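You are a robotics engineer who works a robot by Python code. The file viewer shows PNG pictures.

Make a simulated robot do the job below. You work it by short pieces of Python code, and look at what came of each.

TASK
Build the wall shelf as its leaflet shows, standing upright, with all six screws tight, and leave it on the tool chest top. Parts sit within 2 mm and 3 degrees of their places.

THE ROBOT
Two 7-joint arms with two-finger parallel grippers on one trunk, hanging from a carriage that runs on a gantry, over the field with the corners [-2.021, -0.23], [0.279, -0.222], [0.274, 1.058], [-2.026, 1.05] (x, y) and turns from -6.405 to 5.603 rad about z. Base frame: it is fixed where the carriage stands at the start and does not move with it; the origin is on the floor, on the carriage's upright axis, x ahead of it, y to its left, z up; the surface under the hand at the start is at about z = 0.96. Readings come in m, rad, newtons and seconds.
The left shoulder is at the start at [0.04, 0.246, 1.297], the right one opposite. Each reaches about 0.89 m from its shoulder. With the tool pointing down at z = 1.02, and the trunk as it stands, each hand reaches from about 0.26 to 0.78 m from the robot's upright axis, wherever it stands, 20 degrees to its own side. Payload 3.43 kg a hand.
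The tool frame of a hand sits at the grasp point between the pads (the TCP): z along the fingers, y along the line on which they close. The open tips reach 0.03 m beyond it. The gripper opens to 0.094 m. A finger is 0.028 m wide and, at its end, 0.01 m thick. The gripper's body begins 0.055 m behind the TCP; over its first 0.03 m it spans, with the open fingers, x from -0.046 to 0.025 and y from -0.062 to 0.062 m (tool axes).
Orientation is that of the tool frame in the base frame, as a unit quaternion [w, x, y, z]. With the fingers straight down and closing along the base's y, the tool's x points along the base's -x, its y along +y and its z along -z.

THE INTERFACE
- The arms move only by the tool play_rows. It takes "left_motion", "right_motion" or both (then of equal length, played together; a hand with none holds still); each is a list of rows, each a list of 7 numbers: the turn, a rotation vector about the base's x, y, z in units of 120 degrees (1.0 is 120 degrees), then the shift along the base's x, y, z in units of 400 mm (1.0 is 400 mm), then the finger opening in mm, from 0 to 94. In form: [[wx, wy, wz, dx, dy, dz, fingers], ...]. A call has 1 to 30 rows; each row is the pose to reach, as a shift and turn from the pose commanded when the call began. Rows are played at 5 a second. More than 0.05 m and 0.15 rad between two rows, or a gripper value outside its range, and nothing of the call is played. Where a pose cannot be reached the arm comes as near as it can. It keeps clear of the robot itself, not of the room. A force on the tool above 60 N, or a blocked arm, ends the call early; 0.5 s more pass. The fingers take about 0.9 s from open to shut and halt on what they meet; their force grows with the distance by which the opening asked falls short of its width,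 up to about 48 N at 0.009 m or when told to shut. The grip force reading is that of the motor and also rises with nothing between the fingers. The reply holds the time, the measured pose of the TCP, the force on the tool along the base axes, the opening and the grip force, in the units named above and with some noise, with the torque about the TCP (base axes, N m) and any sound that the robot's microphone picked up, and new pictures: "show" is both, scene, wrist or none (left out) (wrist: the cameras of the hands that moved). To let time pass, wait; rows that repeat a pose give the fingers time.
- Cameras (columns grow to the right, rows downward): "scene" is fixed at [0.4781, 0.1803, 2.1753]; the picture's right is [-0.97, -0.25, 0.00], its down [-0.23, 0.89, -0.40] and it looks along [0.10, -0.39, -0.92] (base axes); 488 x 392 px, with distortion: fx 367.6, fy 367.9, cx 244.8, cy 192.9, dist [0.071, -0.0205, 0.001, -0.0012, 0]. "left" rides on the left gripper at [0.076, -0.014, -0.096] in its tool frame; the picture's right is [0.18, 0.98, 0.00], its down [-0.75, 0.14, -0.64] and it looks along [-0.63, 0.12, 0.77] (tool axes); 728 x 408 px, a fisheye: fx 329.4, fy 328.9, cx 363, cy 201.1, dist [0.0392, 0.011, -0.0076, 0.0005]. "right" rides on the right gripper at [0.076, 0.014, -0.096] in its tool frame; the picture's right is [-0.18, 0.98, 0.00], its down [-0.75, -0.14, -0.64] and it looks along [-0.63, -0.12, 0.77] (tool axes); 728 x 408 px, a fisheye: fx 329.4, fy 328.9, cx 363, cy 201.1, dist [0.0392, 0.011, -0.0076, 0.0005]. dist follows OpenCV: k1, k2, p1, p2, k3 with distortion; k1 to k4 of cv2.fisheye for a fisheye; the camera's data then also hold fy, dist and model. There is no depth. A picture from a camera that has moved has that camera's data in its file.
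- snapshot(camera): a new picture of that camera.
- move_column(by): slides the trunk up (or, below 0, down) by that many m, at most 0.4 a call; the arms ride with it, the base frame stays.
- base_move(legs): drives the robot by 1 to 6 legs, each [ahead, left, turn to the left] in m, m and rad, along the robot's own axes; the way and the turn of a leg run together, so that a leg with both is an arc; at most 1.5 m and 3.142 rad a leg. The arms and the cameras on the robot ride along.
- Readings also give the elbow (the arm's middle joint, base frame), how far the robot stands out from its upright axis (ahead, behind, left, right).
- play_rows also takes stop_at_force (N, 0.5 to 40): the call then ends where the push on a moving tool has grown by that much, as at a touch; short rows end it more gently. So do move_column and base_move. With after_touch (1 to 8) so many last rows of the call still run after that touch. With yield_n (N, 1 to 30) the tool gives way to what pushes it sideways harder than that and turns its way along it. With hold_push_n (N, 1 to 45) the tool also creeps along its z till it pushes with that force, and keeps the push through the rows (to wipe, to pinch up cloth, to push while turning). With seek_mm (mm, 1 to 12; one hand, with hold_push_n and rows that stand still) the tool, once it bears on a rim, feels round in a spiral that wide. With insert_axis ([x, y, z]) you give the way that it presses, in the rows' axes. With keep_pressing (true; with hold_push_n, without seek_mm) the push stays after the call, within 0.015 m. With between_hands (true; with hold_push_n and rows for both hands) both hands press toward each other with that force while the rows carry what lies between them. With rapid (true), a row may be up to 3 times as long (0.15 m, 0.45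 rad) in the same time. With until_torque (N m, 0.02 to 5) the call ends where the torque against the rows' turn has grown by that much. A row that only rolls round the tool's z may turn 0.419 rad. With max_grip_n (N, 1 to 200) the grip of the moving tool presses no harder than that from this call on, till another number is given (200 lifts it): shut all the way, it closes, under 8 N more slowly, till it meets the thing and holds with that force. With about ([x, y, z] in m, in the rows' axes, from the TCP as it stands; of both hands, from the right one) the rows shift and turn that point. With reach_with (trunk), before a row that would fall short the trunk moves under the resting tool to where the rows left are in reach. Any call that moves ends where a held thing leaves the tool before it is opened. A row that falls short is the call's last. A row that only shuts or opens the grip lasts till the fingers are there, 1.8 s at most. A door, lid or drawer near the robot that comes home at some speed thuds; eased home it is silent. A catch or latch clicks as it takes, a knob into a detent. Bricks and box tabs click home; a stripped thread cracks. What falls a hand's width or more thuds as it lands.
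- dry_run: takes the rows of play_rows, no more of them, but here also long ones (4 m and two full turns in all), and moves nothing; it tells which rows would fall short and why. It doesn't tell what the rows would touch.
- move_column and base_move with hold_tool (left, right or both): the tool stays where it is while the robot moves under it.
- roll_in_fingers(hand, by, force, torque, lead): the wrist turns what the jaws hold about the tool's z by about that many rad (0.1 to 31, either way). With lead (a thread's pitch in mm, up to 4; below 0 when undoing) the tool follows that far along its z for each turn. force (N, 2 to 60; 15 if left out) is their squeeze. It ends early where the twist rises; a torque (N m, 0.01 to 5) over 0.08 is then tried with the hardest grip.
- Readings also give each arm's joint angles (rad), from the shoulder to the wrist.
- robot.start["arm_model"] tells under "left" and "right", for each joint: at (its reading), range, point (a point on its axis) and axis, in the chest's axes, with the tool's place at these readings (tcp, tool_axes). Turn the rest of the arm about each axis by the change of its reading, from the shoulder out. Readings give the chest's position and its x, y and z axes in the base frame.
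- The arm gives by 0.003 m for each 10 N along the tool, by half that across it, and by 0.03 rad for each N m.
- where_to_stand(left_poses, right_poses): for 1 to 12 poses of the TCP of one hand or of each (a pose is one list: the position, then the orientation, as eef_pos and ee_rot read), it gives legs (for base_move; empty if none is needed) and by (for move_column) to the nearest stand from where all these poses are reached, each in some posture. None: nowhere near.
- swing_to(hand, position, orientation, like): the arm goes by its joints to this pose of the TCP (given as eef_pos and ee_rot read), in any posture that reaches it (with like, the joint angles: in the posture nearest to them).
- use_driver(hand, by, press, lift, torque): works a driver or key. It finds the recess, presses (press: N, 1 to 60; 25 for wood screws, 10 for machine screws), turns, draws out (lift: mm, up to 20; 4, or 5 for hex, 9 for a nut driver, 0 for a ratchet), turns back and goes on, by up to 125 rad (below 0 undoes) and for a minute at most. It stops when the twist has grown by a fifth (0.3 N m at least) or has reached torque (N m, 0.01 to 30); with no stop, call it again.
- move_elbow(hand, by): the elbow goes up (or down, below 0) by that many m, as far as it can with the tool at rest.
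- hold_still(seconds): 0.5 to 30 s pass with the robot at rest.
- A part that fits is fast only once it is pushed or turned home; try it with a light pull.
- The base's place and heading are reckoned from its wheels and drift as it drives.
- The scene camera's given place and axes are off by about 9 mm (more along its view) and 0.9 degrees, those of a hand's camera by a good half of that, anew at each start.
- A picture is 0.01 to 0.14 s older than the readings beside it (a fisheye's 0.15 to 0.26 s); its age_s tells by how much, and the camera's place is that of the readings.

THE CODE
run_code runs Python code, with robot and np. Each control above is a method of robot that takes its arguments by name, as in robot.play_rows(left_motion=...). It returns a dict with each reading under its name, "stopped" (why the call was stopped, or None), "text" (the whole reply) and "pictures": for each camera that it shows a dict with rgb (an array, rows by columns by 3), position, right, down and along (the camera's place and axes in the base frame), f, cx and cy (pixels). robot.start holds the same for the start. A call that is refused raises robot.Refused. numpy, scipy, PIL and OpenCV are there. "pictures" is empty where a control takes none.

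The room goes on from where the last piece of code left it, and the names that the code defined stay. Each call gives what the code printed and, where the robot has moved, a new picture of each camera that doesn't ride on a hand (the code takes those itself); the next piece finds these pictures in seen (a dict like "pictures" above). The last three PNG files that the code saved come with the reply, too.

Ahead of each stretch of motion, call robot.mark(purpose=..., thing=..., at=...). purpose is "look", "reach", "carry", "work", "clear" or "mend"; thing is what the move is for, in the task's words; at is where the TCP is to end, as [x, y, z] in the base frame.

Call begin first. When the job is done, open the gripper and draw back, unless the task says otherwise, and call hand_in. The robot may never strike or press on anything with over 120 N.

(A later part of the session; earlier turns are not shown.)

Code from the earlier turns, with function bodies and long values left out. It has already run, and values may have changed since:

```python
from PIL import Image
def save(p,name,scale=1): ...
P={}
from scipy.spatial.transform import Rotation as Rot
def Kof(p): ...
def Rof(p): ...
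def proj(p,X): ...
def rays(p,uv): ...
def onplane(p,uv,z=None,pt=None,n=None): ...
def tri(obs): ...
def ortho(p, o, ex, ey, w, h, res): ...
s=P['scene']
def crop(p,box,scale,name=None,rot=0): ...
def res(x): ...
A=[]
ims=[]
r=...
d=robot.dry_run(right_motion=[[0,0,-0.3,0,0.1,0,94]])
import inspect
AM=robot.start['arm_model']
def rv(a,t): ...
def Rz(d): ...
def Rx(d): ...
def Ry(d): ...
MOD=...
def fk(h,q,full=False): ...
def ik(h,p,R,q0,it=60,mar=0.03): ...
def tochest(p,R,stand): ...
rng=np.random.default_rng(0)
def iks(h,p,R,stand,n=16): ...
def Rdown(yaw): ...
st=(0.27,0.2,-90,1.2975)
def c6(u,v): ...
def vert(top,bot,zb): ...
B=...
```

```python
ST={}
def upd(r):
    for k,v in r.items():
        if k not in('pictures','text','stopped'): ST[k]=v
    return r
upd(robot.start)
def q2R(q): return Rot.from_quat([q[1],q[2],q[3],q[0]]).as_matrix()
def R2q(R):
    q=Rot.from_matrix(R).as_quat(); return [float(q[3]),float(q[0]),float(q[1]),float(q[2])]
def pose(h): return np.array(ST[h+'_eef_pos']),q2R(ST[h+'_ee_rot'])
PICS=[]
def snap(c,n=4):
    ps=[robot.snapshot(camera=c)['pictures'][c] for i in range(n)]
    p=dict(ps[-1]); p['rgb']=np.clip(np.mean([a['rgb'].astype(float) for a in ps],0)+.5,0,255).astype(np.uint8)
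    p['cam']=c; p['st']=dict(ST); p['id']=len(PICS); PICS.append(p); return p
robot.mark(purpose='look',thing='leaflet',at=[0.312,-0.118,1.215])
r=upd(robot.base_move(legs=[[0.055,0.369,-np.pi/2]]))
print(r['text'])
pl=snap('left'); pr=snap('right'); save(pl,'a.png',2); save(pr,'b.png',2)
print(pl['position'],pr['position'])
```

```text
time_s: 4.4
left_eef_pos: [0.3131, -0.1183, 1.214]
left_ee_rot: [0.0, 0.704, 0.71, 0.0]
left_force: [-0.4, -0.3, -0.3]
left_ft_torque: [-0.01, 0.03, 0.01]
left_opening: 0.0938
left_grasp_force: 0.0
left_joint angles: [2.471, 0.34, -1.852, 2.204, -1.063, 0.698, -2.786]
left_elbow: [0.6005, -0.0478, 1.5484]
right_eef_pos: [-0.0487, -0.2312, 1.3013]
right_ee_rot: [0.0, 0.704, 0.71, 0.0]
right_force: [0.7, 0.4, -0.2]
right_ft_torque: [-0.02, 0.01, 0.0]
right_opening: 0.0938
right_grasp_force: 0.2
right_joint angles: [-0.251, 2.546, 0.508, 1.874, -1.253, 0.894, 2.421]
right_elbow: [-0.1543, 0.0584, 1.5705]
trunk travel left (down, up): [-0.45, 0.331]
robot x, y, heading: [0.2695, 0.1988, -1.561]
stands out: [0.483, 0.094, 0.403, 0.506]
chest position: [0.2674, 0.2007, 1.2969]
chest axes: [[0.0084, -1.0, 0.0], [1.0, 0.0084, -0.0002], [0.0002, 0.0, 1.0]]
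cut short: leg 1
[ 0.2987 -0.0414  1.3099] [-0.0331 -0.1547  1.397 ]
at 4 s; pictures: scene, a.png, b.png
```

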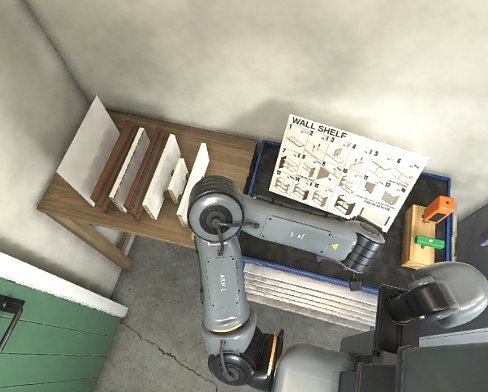

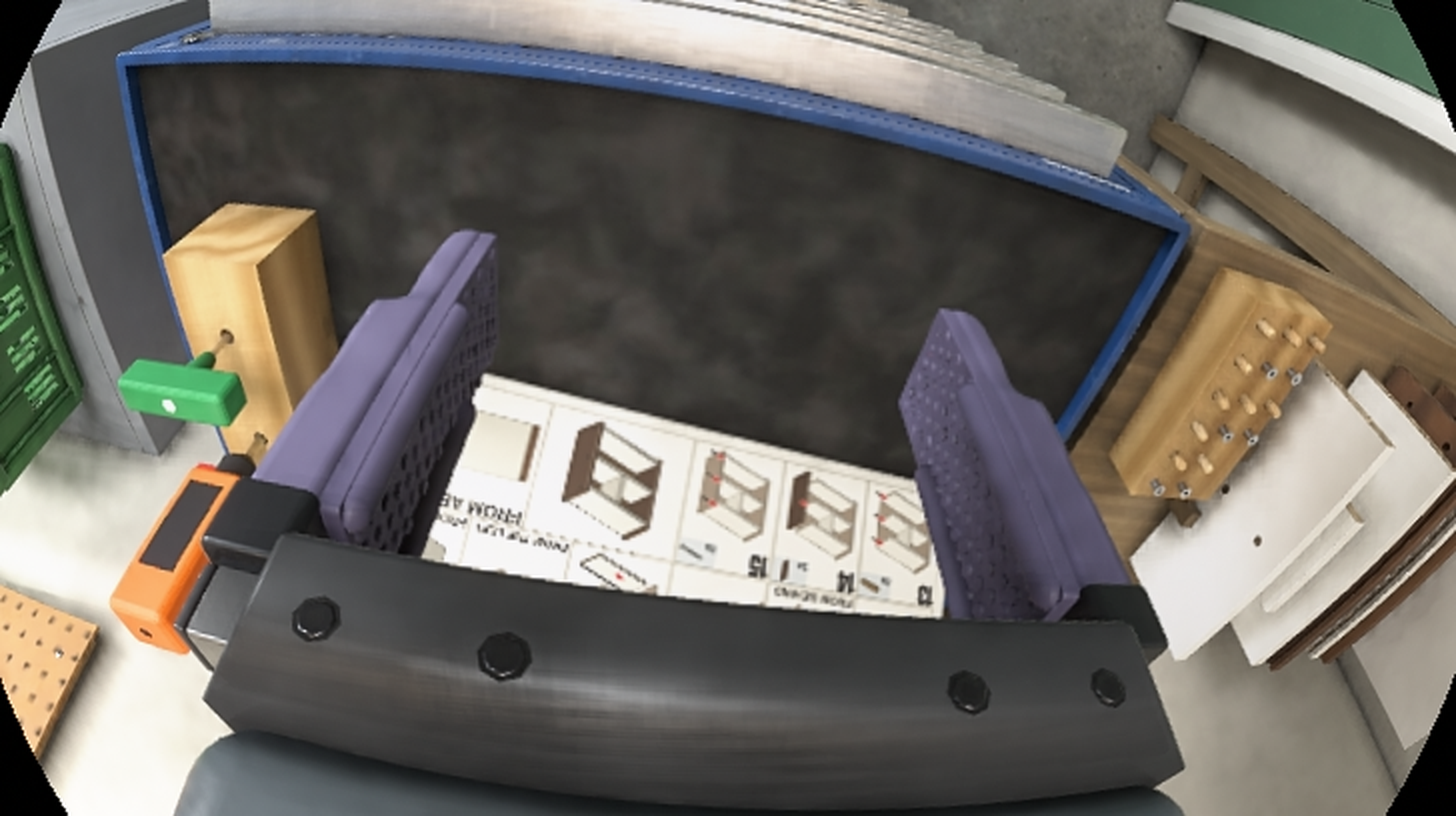

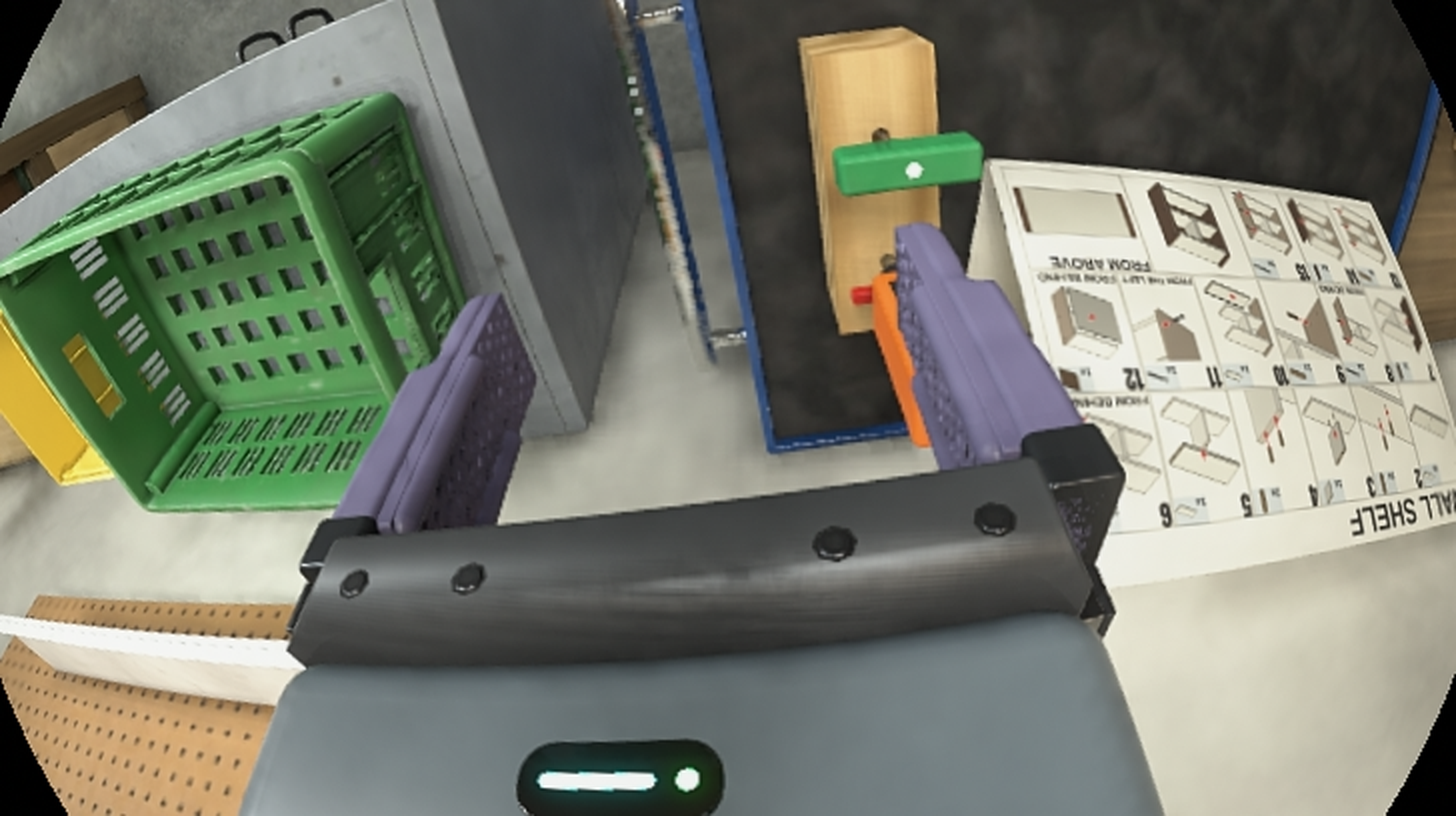

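```python
from scipy.spatial.transform import Slerp
CAM={'left':dict(p=np.array([0.076,-0.014,-0.096])),'right':dict(p=np.array([0.076,0.014,-0.096]))}
for h,p in (('left',pl),('right',pr)):
    tp,tR=pose(h); CAM[h]['R']=tR.T@Rof(p); print(h,CAM[h]['R'].T, tR.T@(p['position']-tp))
OPEN={'left':94.,'right':94.}
def path(h,wps,step=0.035,astep=0.11,ease=True,start=None,minrows=1):
    # wps: list of (p,R,open or None); returns absolute poses along a polyline
    p0,R0=pose(h) if start is None else start
    K=[(np.array(p0),R0,OPEN[h])]
    for w in wps:
        K.append((np.array(w[0],float),K[-1][1] if w[1] is None else w[1],K[-1][2] if (len(w)<3 or w[2] is None) else w[2]))
    L=[max(np.linalg.norm(b[0]-a[0])/step,Rot.from_matrix(b[1]@a[1].T).magnitude()/astep,1e-6) for a,b in zip(K[:-1],K[1:])]
    S=np.r_[0,np.cumsum(L)]; tot=S[-1]
    if ease and tot>2:
        n=max(minrows,int(np.ceil(tot+1.0))); w=np.ones(n); w[0]=.55; w[-1]=.45; ss=np.cumsum(w)/w.sum()*tot
    else:
        n=max(minrows,int(np.ceil(tot))); ss=np.arange(1,n+1)/n*tot
    out=[]
    for x in ss:
        i=min(np.searchsorted(S,x-1e-9)-1,len(L)-1); i=max(i,0); f=min(1,(x-S[i])/L[i]); a,b=K[i],K[i+1]
        R=Rot.from_rotvec(f*Rot.from_matrix(b[1]@a[1].T).as_rotvec()).as_matrix()@a[1]
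        out.append((a[0]+f*(b[0]-a[0]),R,a[2]+f*(b[2]-a[2])))
    return out
def torows(ps,p0,R0):
    return [[float(x) for x in np.r_[Rot.from_matrix(R@R0.T).as_rotvec()/np.radians(120),(p-p0)/0.4,np.clip(o,0,94)]] for p,R,o in ps]
def brief(r,hs=('left','right')):
    o='t=%.1f stopped=%s'%(r.get('time_s',-1),r['stopped'])
    for h in hs:
        if h+'_eef_pos' in r: o+='\n %s p=%s q=%s F=%s T=%s open=%s gf=%s j=%s'%(h,r[h+'_eef_pos'],r[h+'_ee_rot'],r[h+'_force'],r[h+'_ft_torque'],r[h+'_opening'],r[h+'_grasp_force'],np.round(r[h+'_joint angles'],2).tolist())
    for k,v in r.items():
        if k not in robot.start and k not in('pictures',): o+='\n %s: %s'%(k,v)
    print(o)
def play(plans,dry=False,quiet=False,**kw):
    hs=list(plans); n=max(len(v) for v in plans.values())
    plans={h:list(v)+[v[-1]]*(n-len(v)) for h,v in plans.items()}
    base={h:pose(h) for h in hs}
    if dry:
        idx=np.unique(np.round(np.linspace(0,n-1,min(n,30))).astype(int))
        r=robot.dry_run(**{h+'_motion':torows([plans[h][i] for i in idx],*base[h]) for h in hs}); print('dry(%d rows):'%n,r['text']); return r
    nc=int(np.ceil(n/30)); b=np.round(np.linspace(0,n,nc+1)).astype(int)
    for i,j in zip(b[:-1],b[1:]):
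        r=upd(robot.play_rows(**{h+'_motion':torows(plans[h][i:j],*base[h]) for h in hs},**kw))
        for h in hs: OPEN[h]=plans[h][j-1][2]; base[h]=plans[h][j-1][:2]
        if r['stopped']: break
    if not quiet: brief(r,hs)
    return r
def go(h,wps,dry=False,step=0.035,astep=0.11,minrows=1,**kw): return play({h:path(h,wps,step,astep,minrows=minrows)},dry,**kw)
def d2(uv): return np.array(uv)/2-.25
print(tri([(pl,d2((483,375))),(pr,d2((987,157)))]))
print(tri([(pl,d2((603,422))),(pr,d2((1160,183)))]))
print(tri([(pl,d2((168,405))),(pr,d2((913,170)))]))
Lo=o0=np.array([0.522,-0.517,1.231]); Lx=np.array([-0.9938,0.1109,0]); Ly=np.array([0.0551,0.5148,-0.8555]); Ln=-np.cross(Lx,Ly)
print(Ln)
Rl=Rz(-96.4-10)@Ry(-42)@np.diag([-1.,1,-1])
camp=Lo+Lx*0.29+Ly*0.11+Ln*0.2
tA=camp-Rl@CAM['left']['p']; print(tA,(Rl@CAM['left']['R']).T, (tA+Rl[:,2]*.03-Lo)@Ln)
go('left',[(tA,Rl,35)],dry=True)
```

```text
left [[ 0.1851  0.9827  0.0018]
 [-0.7539  0.1432 -0.6412]
 [-0.6304  0.1173  0.7674]] [ 0.077  -0.0137 -0.0959]
right [[-0.1851  0.9827  0.0003]
 [-0.7536 -0.1417 -0.6419]
 [-0.6308 -0.119   0.7668]] [ 0.0764  0.0162 -0.0957]
(array([ 0.1572, -0.3652,  0.9004]), [array([ -4.4, -11.3]), array([7.1, 9.5])])
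(array([ 0.2706, -0.356 ,  0.9645]), [array([-0.5, -1.8]), array([1. , 1.5])])
(array([ 0.0371, -0.2752,  1.0966]), [array([-0.4, -1. ]), array([0.6, 1.1])])
[0.0949 0.8502 0.5177]
[ 0.2382 -0.3779  1.22  ] [[ 0.9812 -0.1467 -0.1252]
 [ 0.1003 -0.1663  0.981 ]
 [-0.1647 -0.9751 -0.1484]] 0.05713787014349074
dry(9 rows): left hand would fall short: row 9 (row 9: joint 3, 7 at its end (1 is at the shoulder); short by 0.006 m and 0.017 rad; another posture of the arm reaches the last pose; with reach_with the robot looks for a place from which the rows are in reach)
at 4 s; pictures: scene
```

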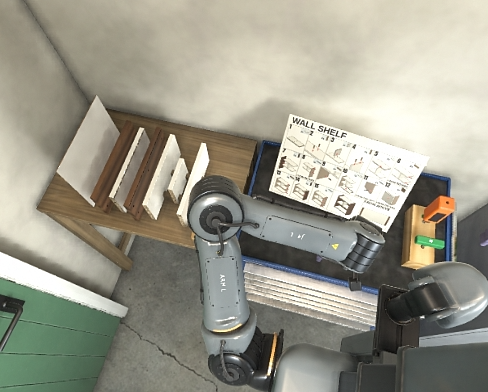

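```python
for a,b in [((758,567),(1300,272)),((847,580),(1343,278)),((925,596),(1395,283)),((620,577),(1233,296)),((225,336),(880,135)),((258,264),(905,28)),((317,210),(934,43)),((1190,230),(1447,70))]:
    print(tri([(pl,d2(a)),(pr,d2(b))]))
def ikbest(h,p,R,stand,seeds):
    pc,Rc=tochest(p,R,stand); m=MOD[h]; best=None
    for q0 in seeds:
        q,e=ik(h,pc,Rc,q0)
        if e>1e-3: continue
        for k in range(25):
            pp,RR,pts,axs=fk(h,q,True); J=np.r_[np.cross(axs,pp-pts).T,0.3*axs.T]; nv=np.linalg.svd(J)[2][-1]
            g=1/(q-m['rng'][:,0])**2-1/(m['rng'][:,1]-q)**2; sgn=np.sign(g@nv)
            cost=lambda q:np.sum(1/(q-m['rng'][:,0])+1/(m['rng'][:,1]-q))
            q2,e2=ik(h,pc,Rc,q+sgn*0.12*nv)
            if e2<1e-3 and cost(q2)<cost(q): q=q2
            else: break
        mg=np.min(np.minimum(q-m['rng'][:,0],m['rng'][:,1]-q))
        if best is None or mg>best[0]: best=(mg,q)
    return best
nat=[np.array([0.2,0.4,0,1.4,0,-1.2,0]),np.array([0.,1.0,0,1.6,-.8,-.8,1]),np.array([0.,1.0,0,1.6,.8,-.8,-1])]
for zc in (1.45,1.62):
  st=(0.2674,0.2007,-89.5,zc)
  for p in [(0.35,-0.23,1.03),(0.35,-0.23,1.15),(0.35,-0.23,1.3),(0.35,-0.23,1.42),(0.69,-0.22,1.03),(0.89,-0.29,1.08),(1.05,-0.29,1.08)]:
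    b=ikbest('left',p,Rdown(-90),st,nat)
    print(zc,p,None if b is None else (round(b[0],2),np.round(b[1],2),np.round(fk('left',b[1],True)[2][3],2)))
```

```text
(array([ 0.3929, -0.4153,  1.0242]), [array([-1.4, -4.3]), array([2.5, 3.1])])
(array([ 0.4686, -0.4353,  1.0119]), [array([-1.7, -4.6]), array([2.8, 3.3])])
(array([ 0.5361, -0.4386,  1.0208]), [array([-1.4, -3.6]), array([2.2, 2.5])])
(array([ 0.2967, -0.4102,  1.0521]), [array([-1.1, -3.8]), array([2.1, 2.9])])
(array([ 0.0339, -0.277 ,  1.0309]), [array([-0.2, -0.6]), array([0.3, 0.5])])
(array([ 0.0594, -0.2256,  1.0155]), [array([-2.2, -5.8]), array([3.4, 5.5])])
(array([ 0.0807, -0.2283,  0.9709]), [array([2. , 7.6]), array([-3.4, -7. ])])
(array([ 0.7615, -0.2147,  0.8315]), [array([-8.9, 29.8]), array([ -1.4, -25.8])])
1.45 (0.35, -0.23, 1.03) (np.float64(0.14), array([ 1.38,  0.37, -1.81,  1.68, -1.29, -0.21,  2.86]), array([ 0.36,  0.34, -0.07]))
1.45 (0.35, -0.23, 1.15) None
1.45 (0.35, -0.23, 1.3) None
1.45 (0.35, -0.23, 1.42) (np.float64(0.05), array([ 2.41,  0.34, -1.92,  1.79, -1.36,  0.76,  2.96]), array([0.27, 0.33, 0.24]))
1.45 (0.69, -0.22, 1.03) (np.float64(0.34), array([ 1.47,  1.15, -1.94,  1.72, -1.12, -0.11,  2.11]), array([ 0.2 ,  0.54, -0.03]))
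1.45 (0.89, -0.29, 1.08) (np.float64(0.29), array([ 1.6 ,  1.03, -2.09,  0.93, -1.17,  0.3 ,  1.52]), array([ 0.24,  0.52, -0.01]))
1.45 (1.05, -0.29, 1.08) None
1.62 (0.35, -0.23, 1.03) (np.float64(0.4), array([ 0.15,  0.  , -0.37,  1.33, -0.5 , -1.45,  0.86]), array([ 0.12,  0.24, -0.33]))
1.62 (0.35, -0.23, 1.15) (np.float64(0.2), array([ 0.12, -0.01, -0.47,  1.7 ,  0.2 , -1.81,  0.27]), array([ 0.11,  0.23, -0.33]))
1.62 (0.35, -0.23, 1.3) (np.float64(0.03), array([ 1.55,  0.41, -1.71,  1.82, -1.44, -0.06,  2.97]), array([ 0.36,  0.35, -0.01]))
1.62 (0.35, -0.23, 1.42) None
1.62 (0.69, -0.22, 1.03) (np.float64(0.55), array([ 0.85,  0.93, -1.52,  1.26, -0.92, -0.23,  1.8 ]), array([ 0.21,  0.5 , -0.15]))
1.62 (0.89, -0.29, 1.08) (np.float64(0.59), array([ 0.58,  0.44,  0.54,  0.63, -0.12, -1.34, -0.58]), array([ 0.23,  0.41, -0.24]))
1.62 (1.05, -0.29, 1.08) None
at 4 s; pictures: none, as the robot has not moved
```

```python
def stand(dz=0):
    c=ST['chest position']; a=ST['chest axes'][0]; return (c[0],c[1],np.degrees(np.arctan2(a[1],a[0])),c[2]+dz)
def toworld(p,R,st):
    Rb=Rz(st[2]); return Rb@p+np.array([st[0],st[1],st[3]]),Rb@R
def Rt(yaw,pitch=0,roll=0): return Rz(yaw)@Ry(-pitch)@Rx(roll)@np.diag([-1.,1,-1])
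Lo=np.array([0.53,-0.53,1.215])
Rl=Rt(-104,40)
camp=Lo+Lx*0.21+Ly*0.14+Ln*0.27
tA=camp-Rl@CAM['left']['p']; print(tA)
st=stand(0.30)
b=ikbest('left',tA,Rl,st,nat); print(b)
q0=np.array(ST['left_joint angles'])
for f in np.linspace(0,1,11):
    p,R=toworld(*fk('left',q0+f*(b[1]-q0)),st); print(p,R[:,2],round((p+R[:,2]*.03-Lo)@Ln,3))
```

```text
[ 0.3392 -0.3248  1.2103]
(np.float64(0.6548541902173062), array([ 0.379 ,  0.4156, -0.7311,  1.8584, -0.5463, -1.1843,  1.1527]))
[ 0.3129 -0.1168  1.514 ] [ 0.0013  0.0005 -1.    ] 0.47
[ 0.2552 -0.1239  1.494 ] [-0.2091  0.0079 -0.9779] 0.448
[ 0.2007 -0.1308  1.4862] [-0.4252  0.017  -0.9049] 0.434
[ 0.1554 -0.1442  1.4882] [-0.6189  0.0008 -0.7855] 0.42
[ 0.1245 -0.1691  1.4937] [-0.7646 -0.0627 -0.6414] 0.399
[ 0.112  -0.2067  1.4937] [-0.8426 -0.1807 -0.5072] 0.365
[ 0.1202 -0.2531  1.479 ] [-0.8415 -0.3399 -0.42  ] 0.316
[ 0.1496 -0.2997  1.4425] [-0.7595 -0.5075 -0.4069] 0.256
[ 0.1985 -0.3348  1.3821] [-0.6052 -0.6384 -0.4755] 0.196
[ 0.2633 -0.3464  1.3016] [-0.3958 -0.6877 -0.6086] 0.148
[ 0.3392 -0.3248  1.2103] [-0.1555 -0.6237 -0.7661] 0.126
at 4 s; pictures: none, as the robot has not moved
```

```python
robot.mark(purpose='look',thing='leaflet',at=[float(x) for x in tA])
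r=upd(robot.move_column(by=0.30)); brief(r)
r=upd(robot.swing_to(hand='left',position=[float(x) for x in tA],orientation=R2q(Rl),like=[float(x) for x in b[1]])); brief(r)
print(ST['chest position'])
pA=snap('left',8); crop(pA,(0,0,728,408),2,'a.png',rot=180)
pr2=snap('right',4); save(pr2,'b.png',2)
```

```text
t=8.6 stopped=None
 left p=[0.313, -0.119, 1.5144] q=[0.0, 0.704, 0.71, 0.0] F=[-0.4, -0.3, 0.3] T=[-0.01, -0.01, 0.0] open=0.0938 gf=0.0 j=[2.47, 0.34, -1.85, 2.21, -1.06, 0.7, -2.79]
 right p=[-0.049, -0.2311, 1.5997] q=[0.0, 0.704, 0.71, 0.0] F=[-0.7, 0.5, 0.5] T=[0.04, -0.03, -0.02] open=0.0938 gf=0.0 j=[-0.25, 2.55, 0.51, 1.87, -1.25, 0.89, 2.42]
t=13.5 stopped=None
 left p=[0.3397, -0.3251, 1.2102] q=[0.213, 0.74, 0.579, -0.269] F=[0.0, -0.8, 0.7] T=[-0.01, 0.01, -0.01] open=0.0938 gf=0.0 j=[0.37, 0.41, -0.73, 1.86, -0.52, -1.19, 1.13]
 right p=[-0.0497, -0.2318, 1.5996] q=[0.0, 0.704, 0.71, 0.0] F=[0.3, 0.7, 0.1] T=[0.0, 0.01, -0.02] open=0.0938 gf=0.2 j=[-0.25, 2.55, 0.51, 1.87, -1.25, 0.9, 2.42]
[0.2681, 0.1991, 1.5975]
at 14 s; pictures: scene, a.png, b.png
```

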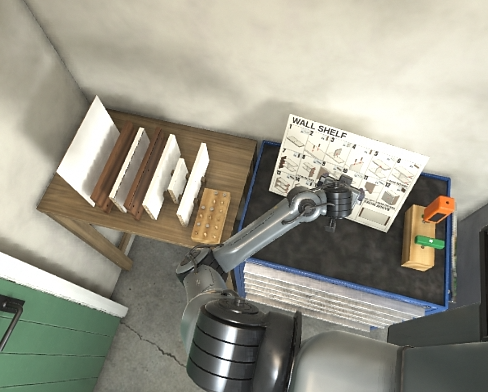

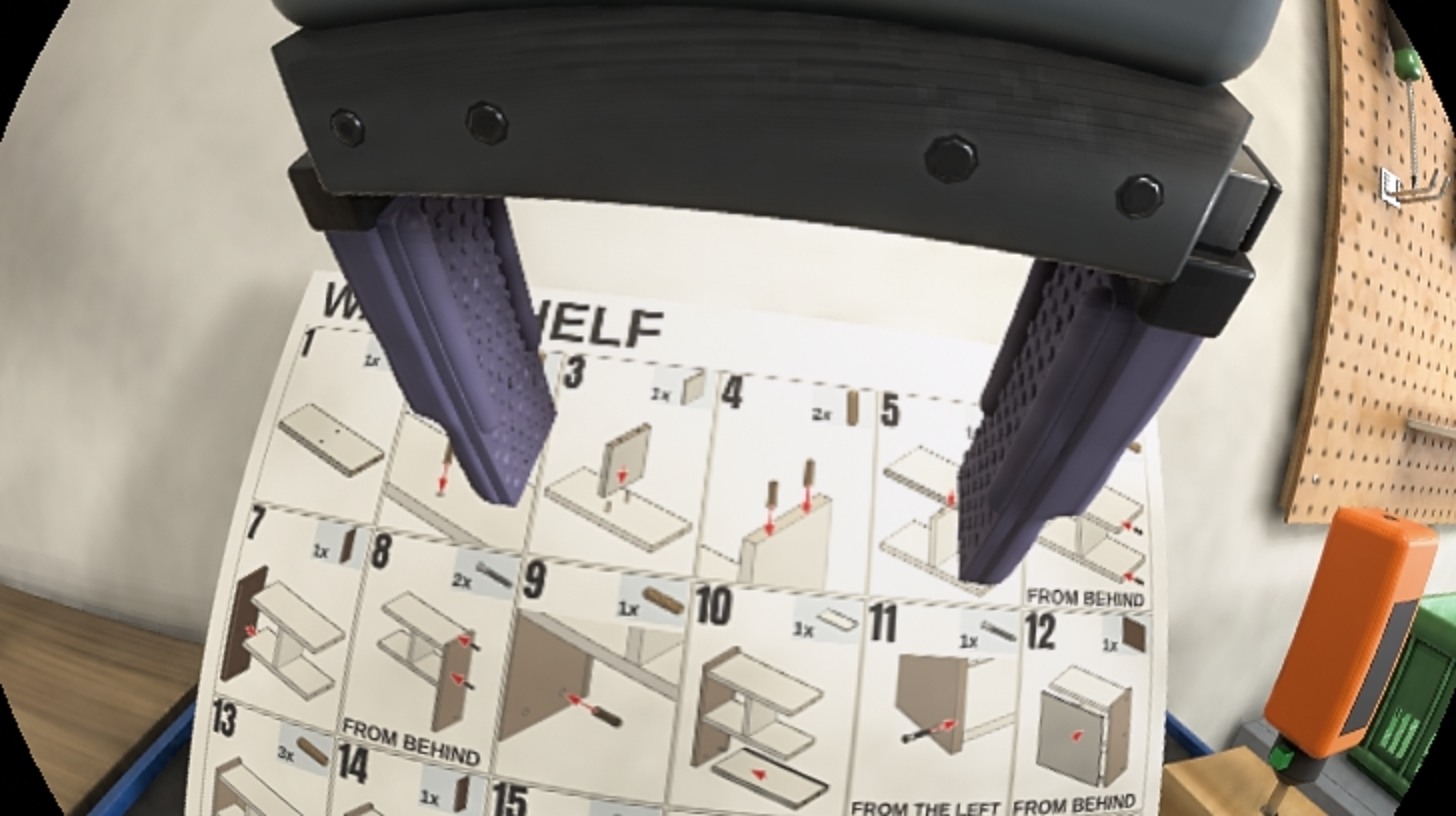

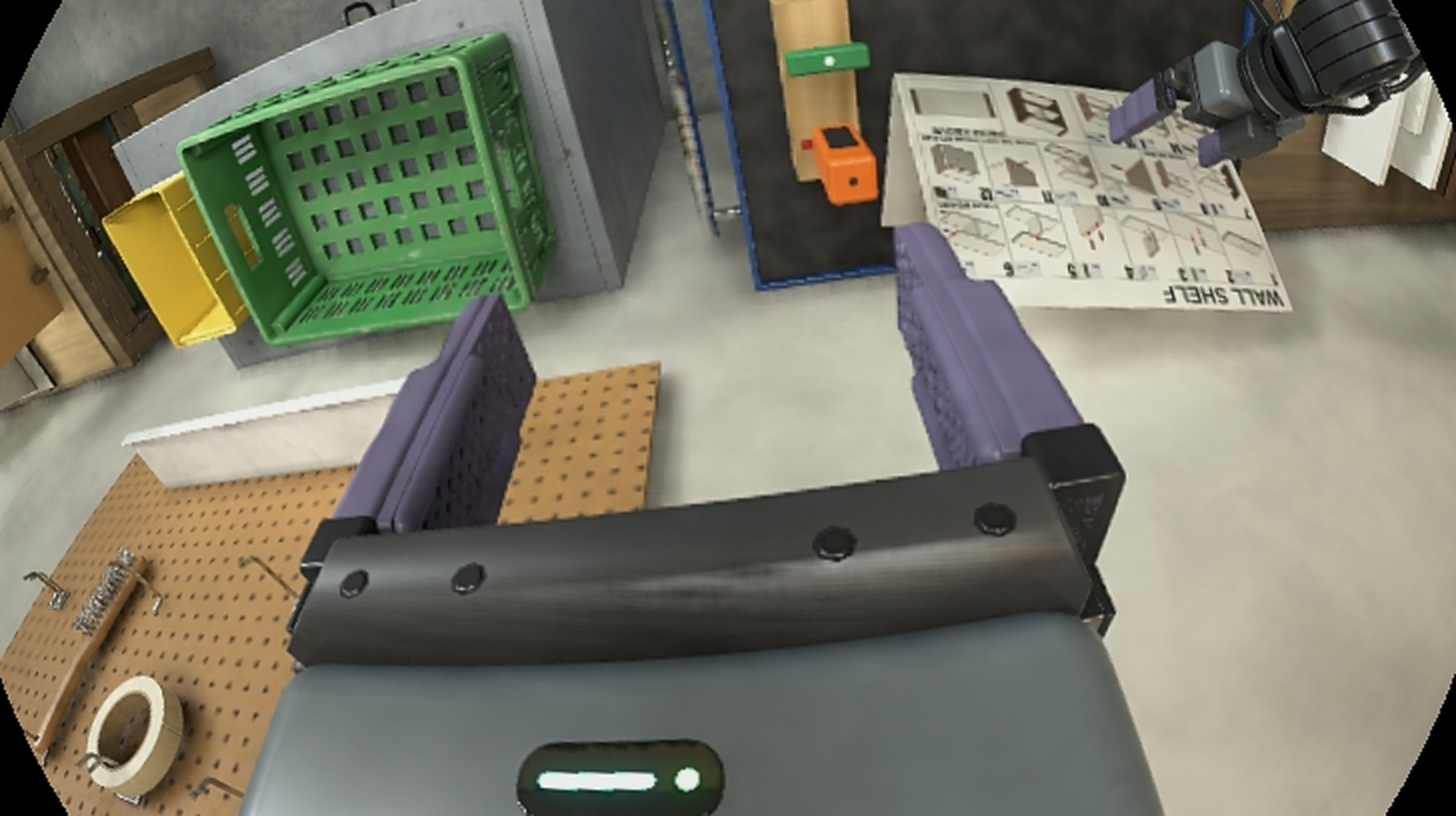

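```python
def u180(uv): return np.array([727,407])-(np.array(uv)/2-.25)
print(tri([(pA,u180((316,270))),(pr2,d2((1291,311)))]))
print(tri([(pr,d2((987,157))),(pr2,d2((895,72)))]))
print(tri([(pA,u180((510,802))),(pl,d2((758,567))),(pr,d2((1300,272)))]))
print(tri([(pA,u180((1040,632))),(pr,d2((1135,381))),(pr2,d2((984,195)))]))
print(tri([(pA,u180((890,410))),(pr,d2((1247,505))),(pr2,d2((1072,270)))]))
Lo=np.array([0.545,-0.545,1.215])
Image.fromarray(ortho(pA,Lo-Lx*.02-Ly*.02,Lx,Ly,0.47,0.28,0.0003)).save('a.png')
crop(pA,(350,0,640,240),5.5,'b.png',rot=180)
crop(pA,(130,0,400,240),5.5,'c.png',rot=180)
```

```text
(array([ 0.5257, -0.5296,  1.2194]), [array([-10.8,  -7.6]), array([ 6.1, -0.7])])
(array([ 0.1264, -0.3302,  0.9476]), [array([-0.8,  0.8]), array([ 0.5, -0.5])])
(array([ 0.3986, -0.4183,  1.019 ]), [array([-5.6,  2.5]), array([ 1.8, -5.4]), array([2.5, 2.9])])
(array([ 0.1785, -0.4251,  1.1055]), [array([-1.8, -2.2]), array([-1.9,  1.6]), array([ 1.9, -0.1])])
(array([ 0.2453, -0.4773,  1.1836]), [array([-4.7, -8. ]), array([1.1, 3.1]), array([2.5, 0.8])])
at 14 s; pictures: a.png, b.png, c.png
```

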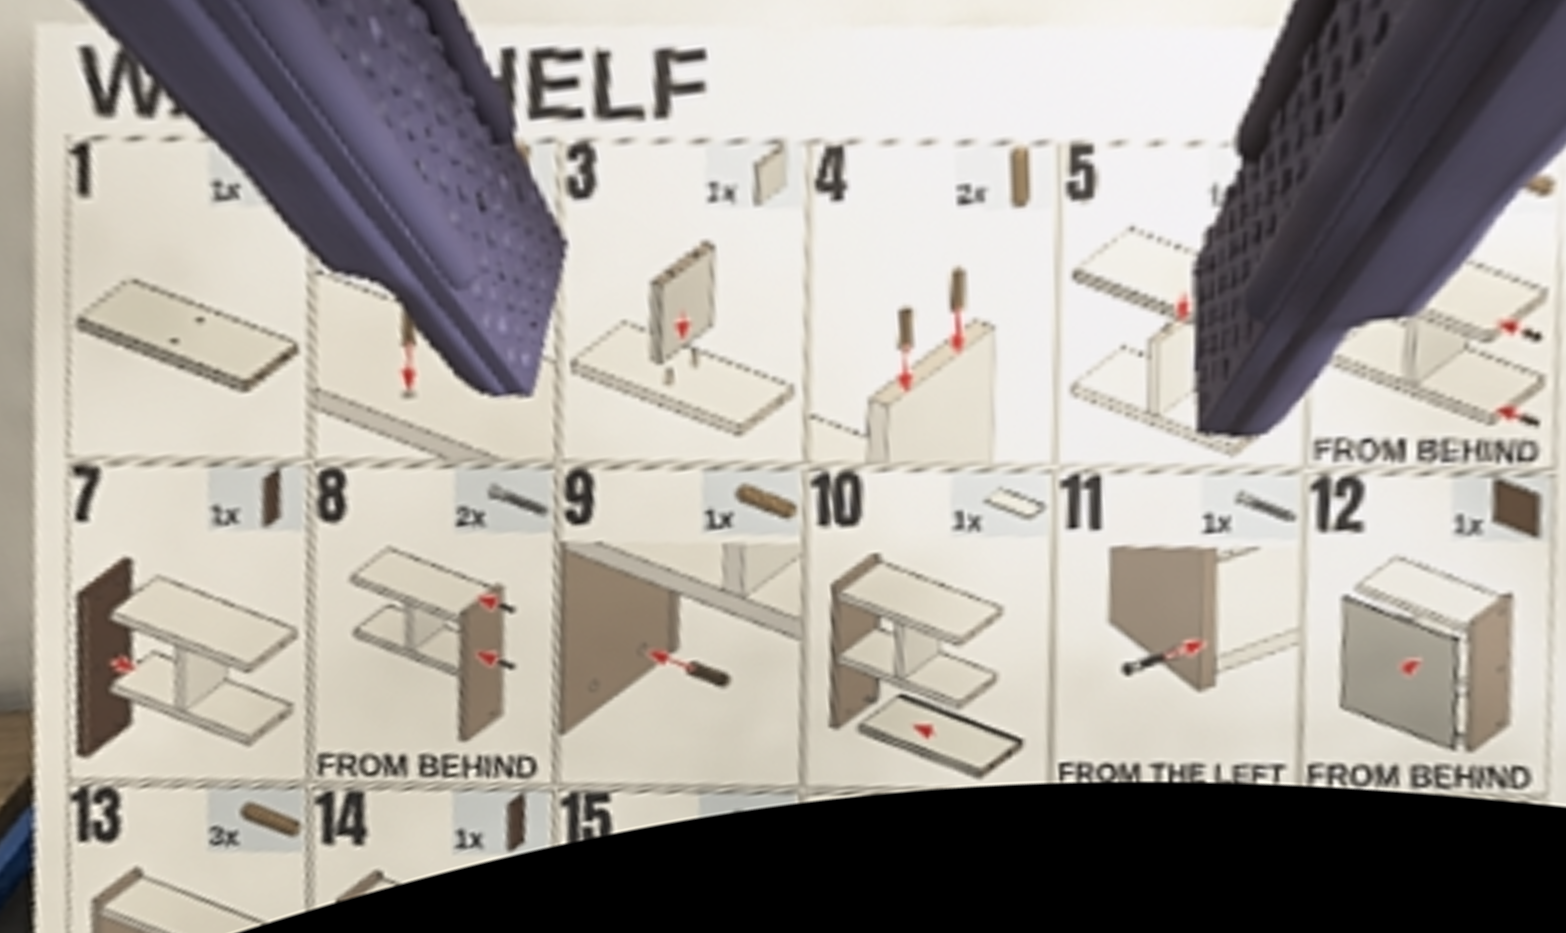

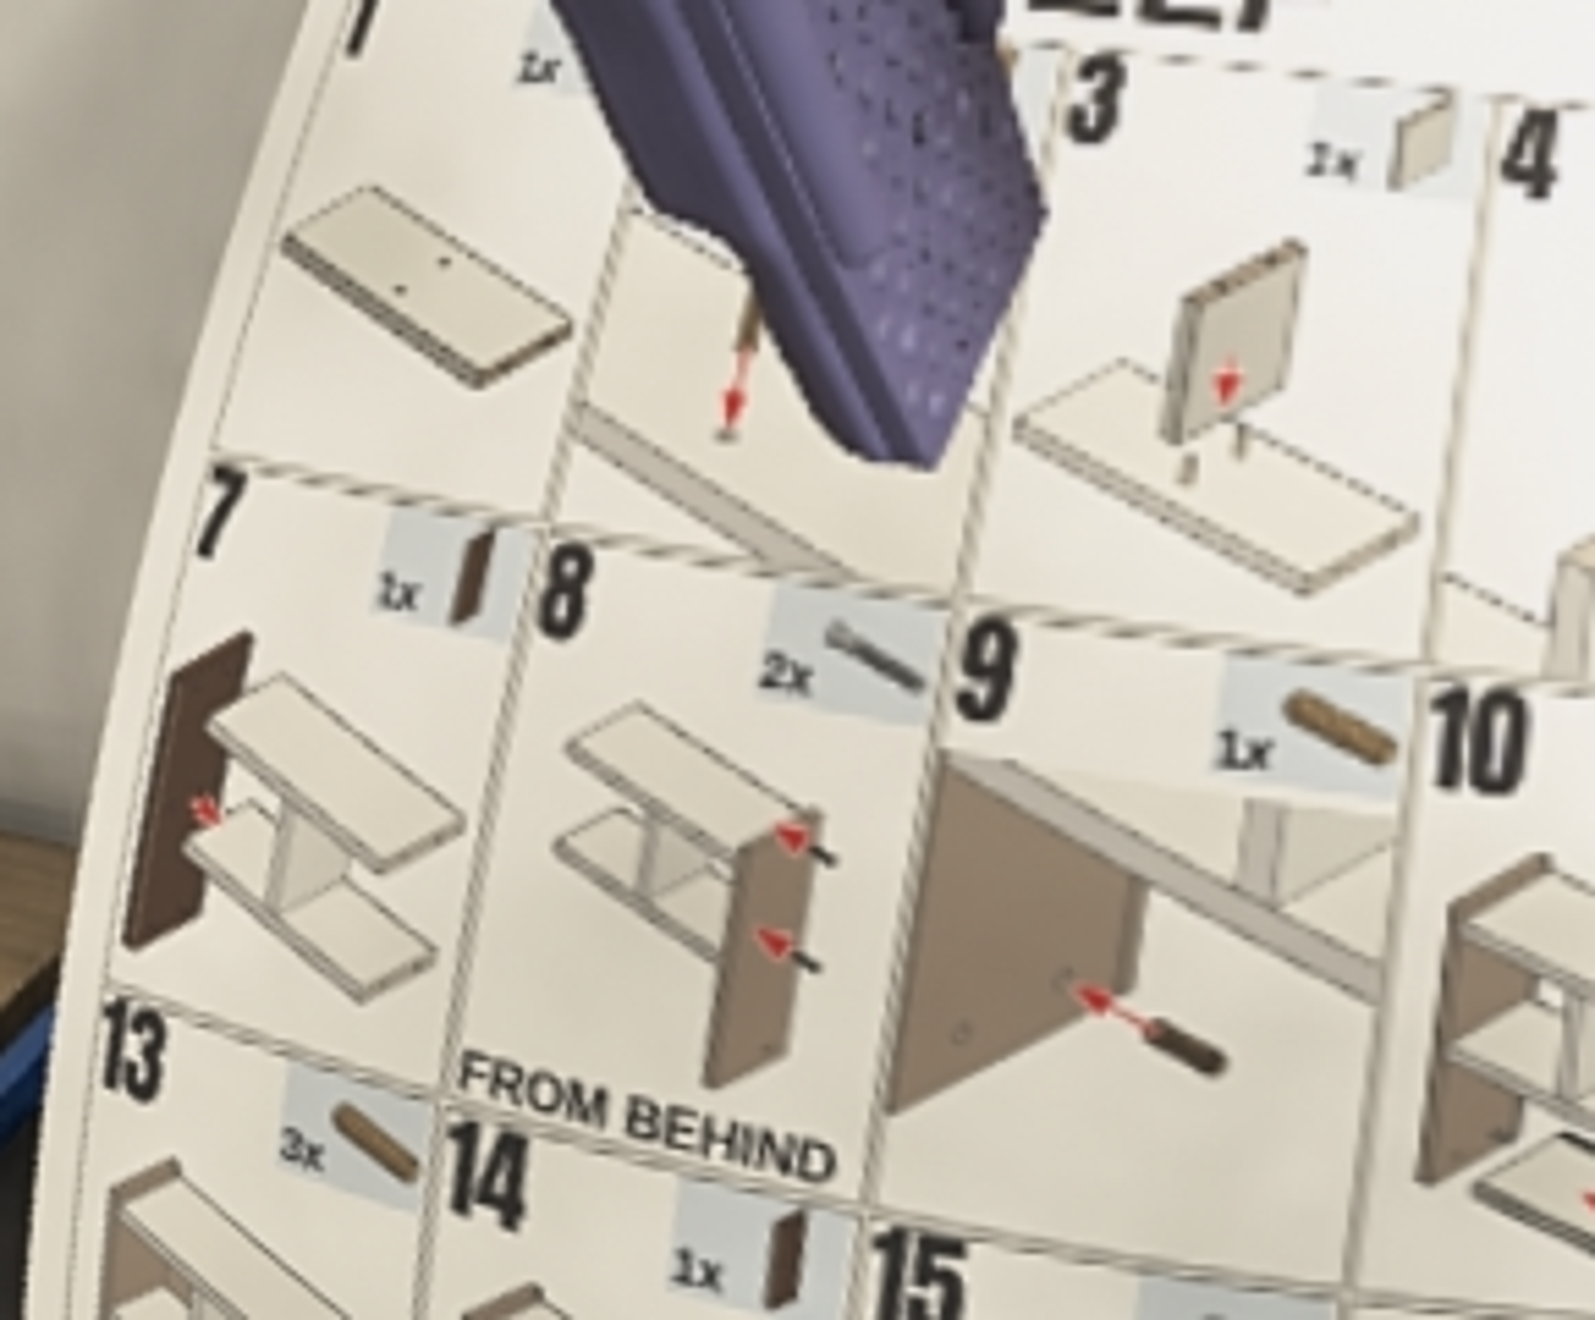

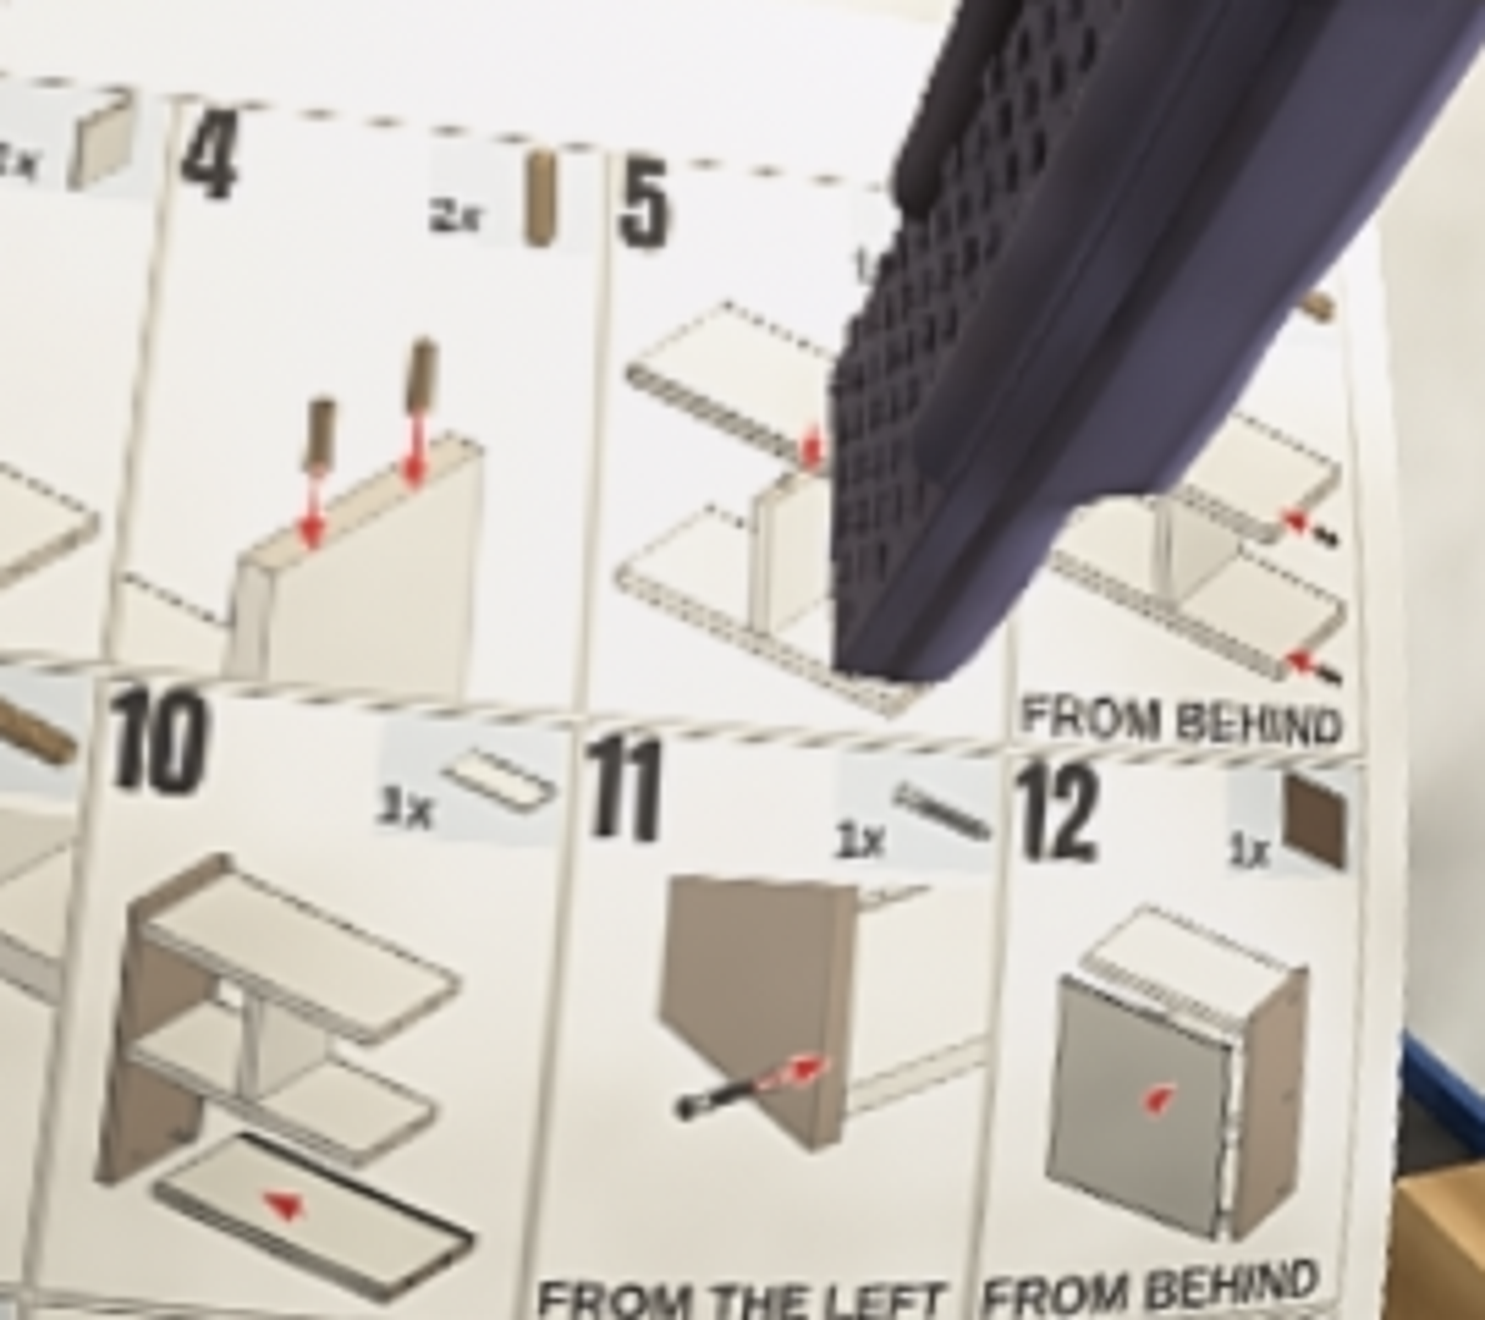

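```python
Lo=np.array([0.535,-0.532,1.212])
Rl=Rt(-100,27)
tB=Lo+Lx*0.335+Ly*0.20+Ln*0.20-Rl@CAM['left']['p']; print(tB,(tB+Rl[:,2]*.03-Lo)@Ln)
robot.mark(purpose='look',thing='leaflet',at=[float(x) for x in tB])
d=go('left',[(tB,Rl,None)],dry=True)
if 'short' not in d['text']:
    r=go('left',[(tB,Rl,None)],stop_at_force=None) if False else go('left',[(tB,Rl,None)])
    pB=snap('left',8); crop(pB,(0,0,728,408),2,'a.png',rot=180)
    crop(pB,(200,0,520,280),4.5,'b.png',rot=180)
```

```text
[ 0.2265 -0.3339  1.0934] 0.05230455387456946
dry(6 rows): every row is in reach
t=15.2 stopped=None
 left p=[0.2268, -0.3329, 1.0948] q=[0.146, 0.745, 0.626, -0.18] F=[-0.1, -1.2, 0.0] T=[0.03, -0.01, -0.04] open=0.0938 gf=0.0 j=[0.51, 0.07, -0.94, 1.28, -0.34, -1.16, 1.1]
 left joints allow a turn about the tool's z of: [5.934, -1.745]
at 15 s; pictures: scene, a.png, b.png
```

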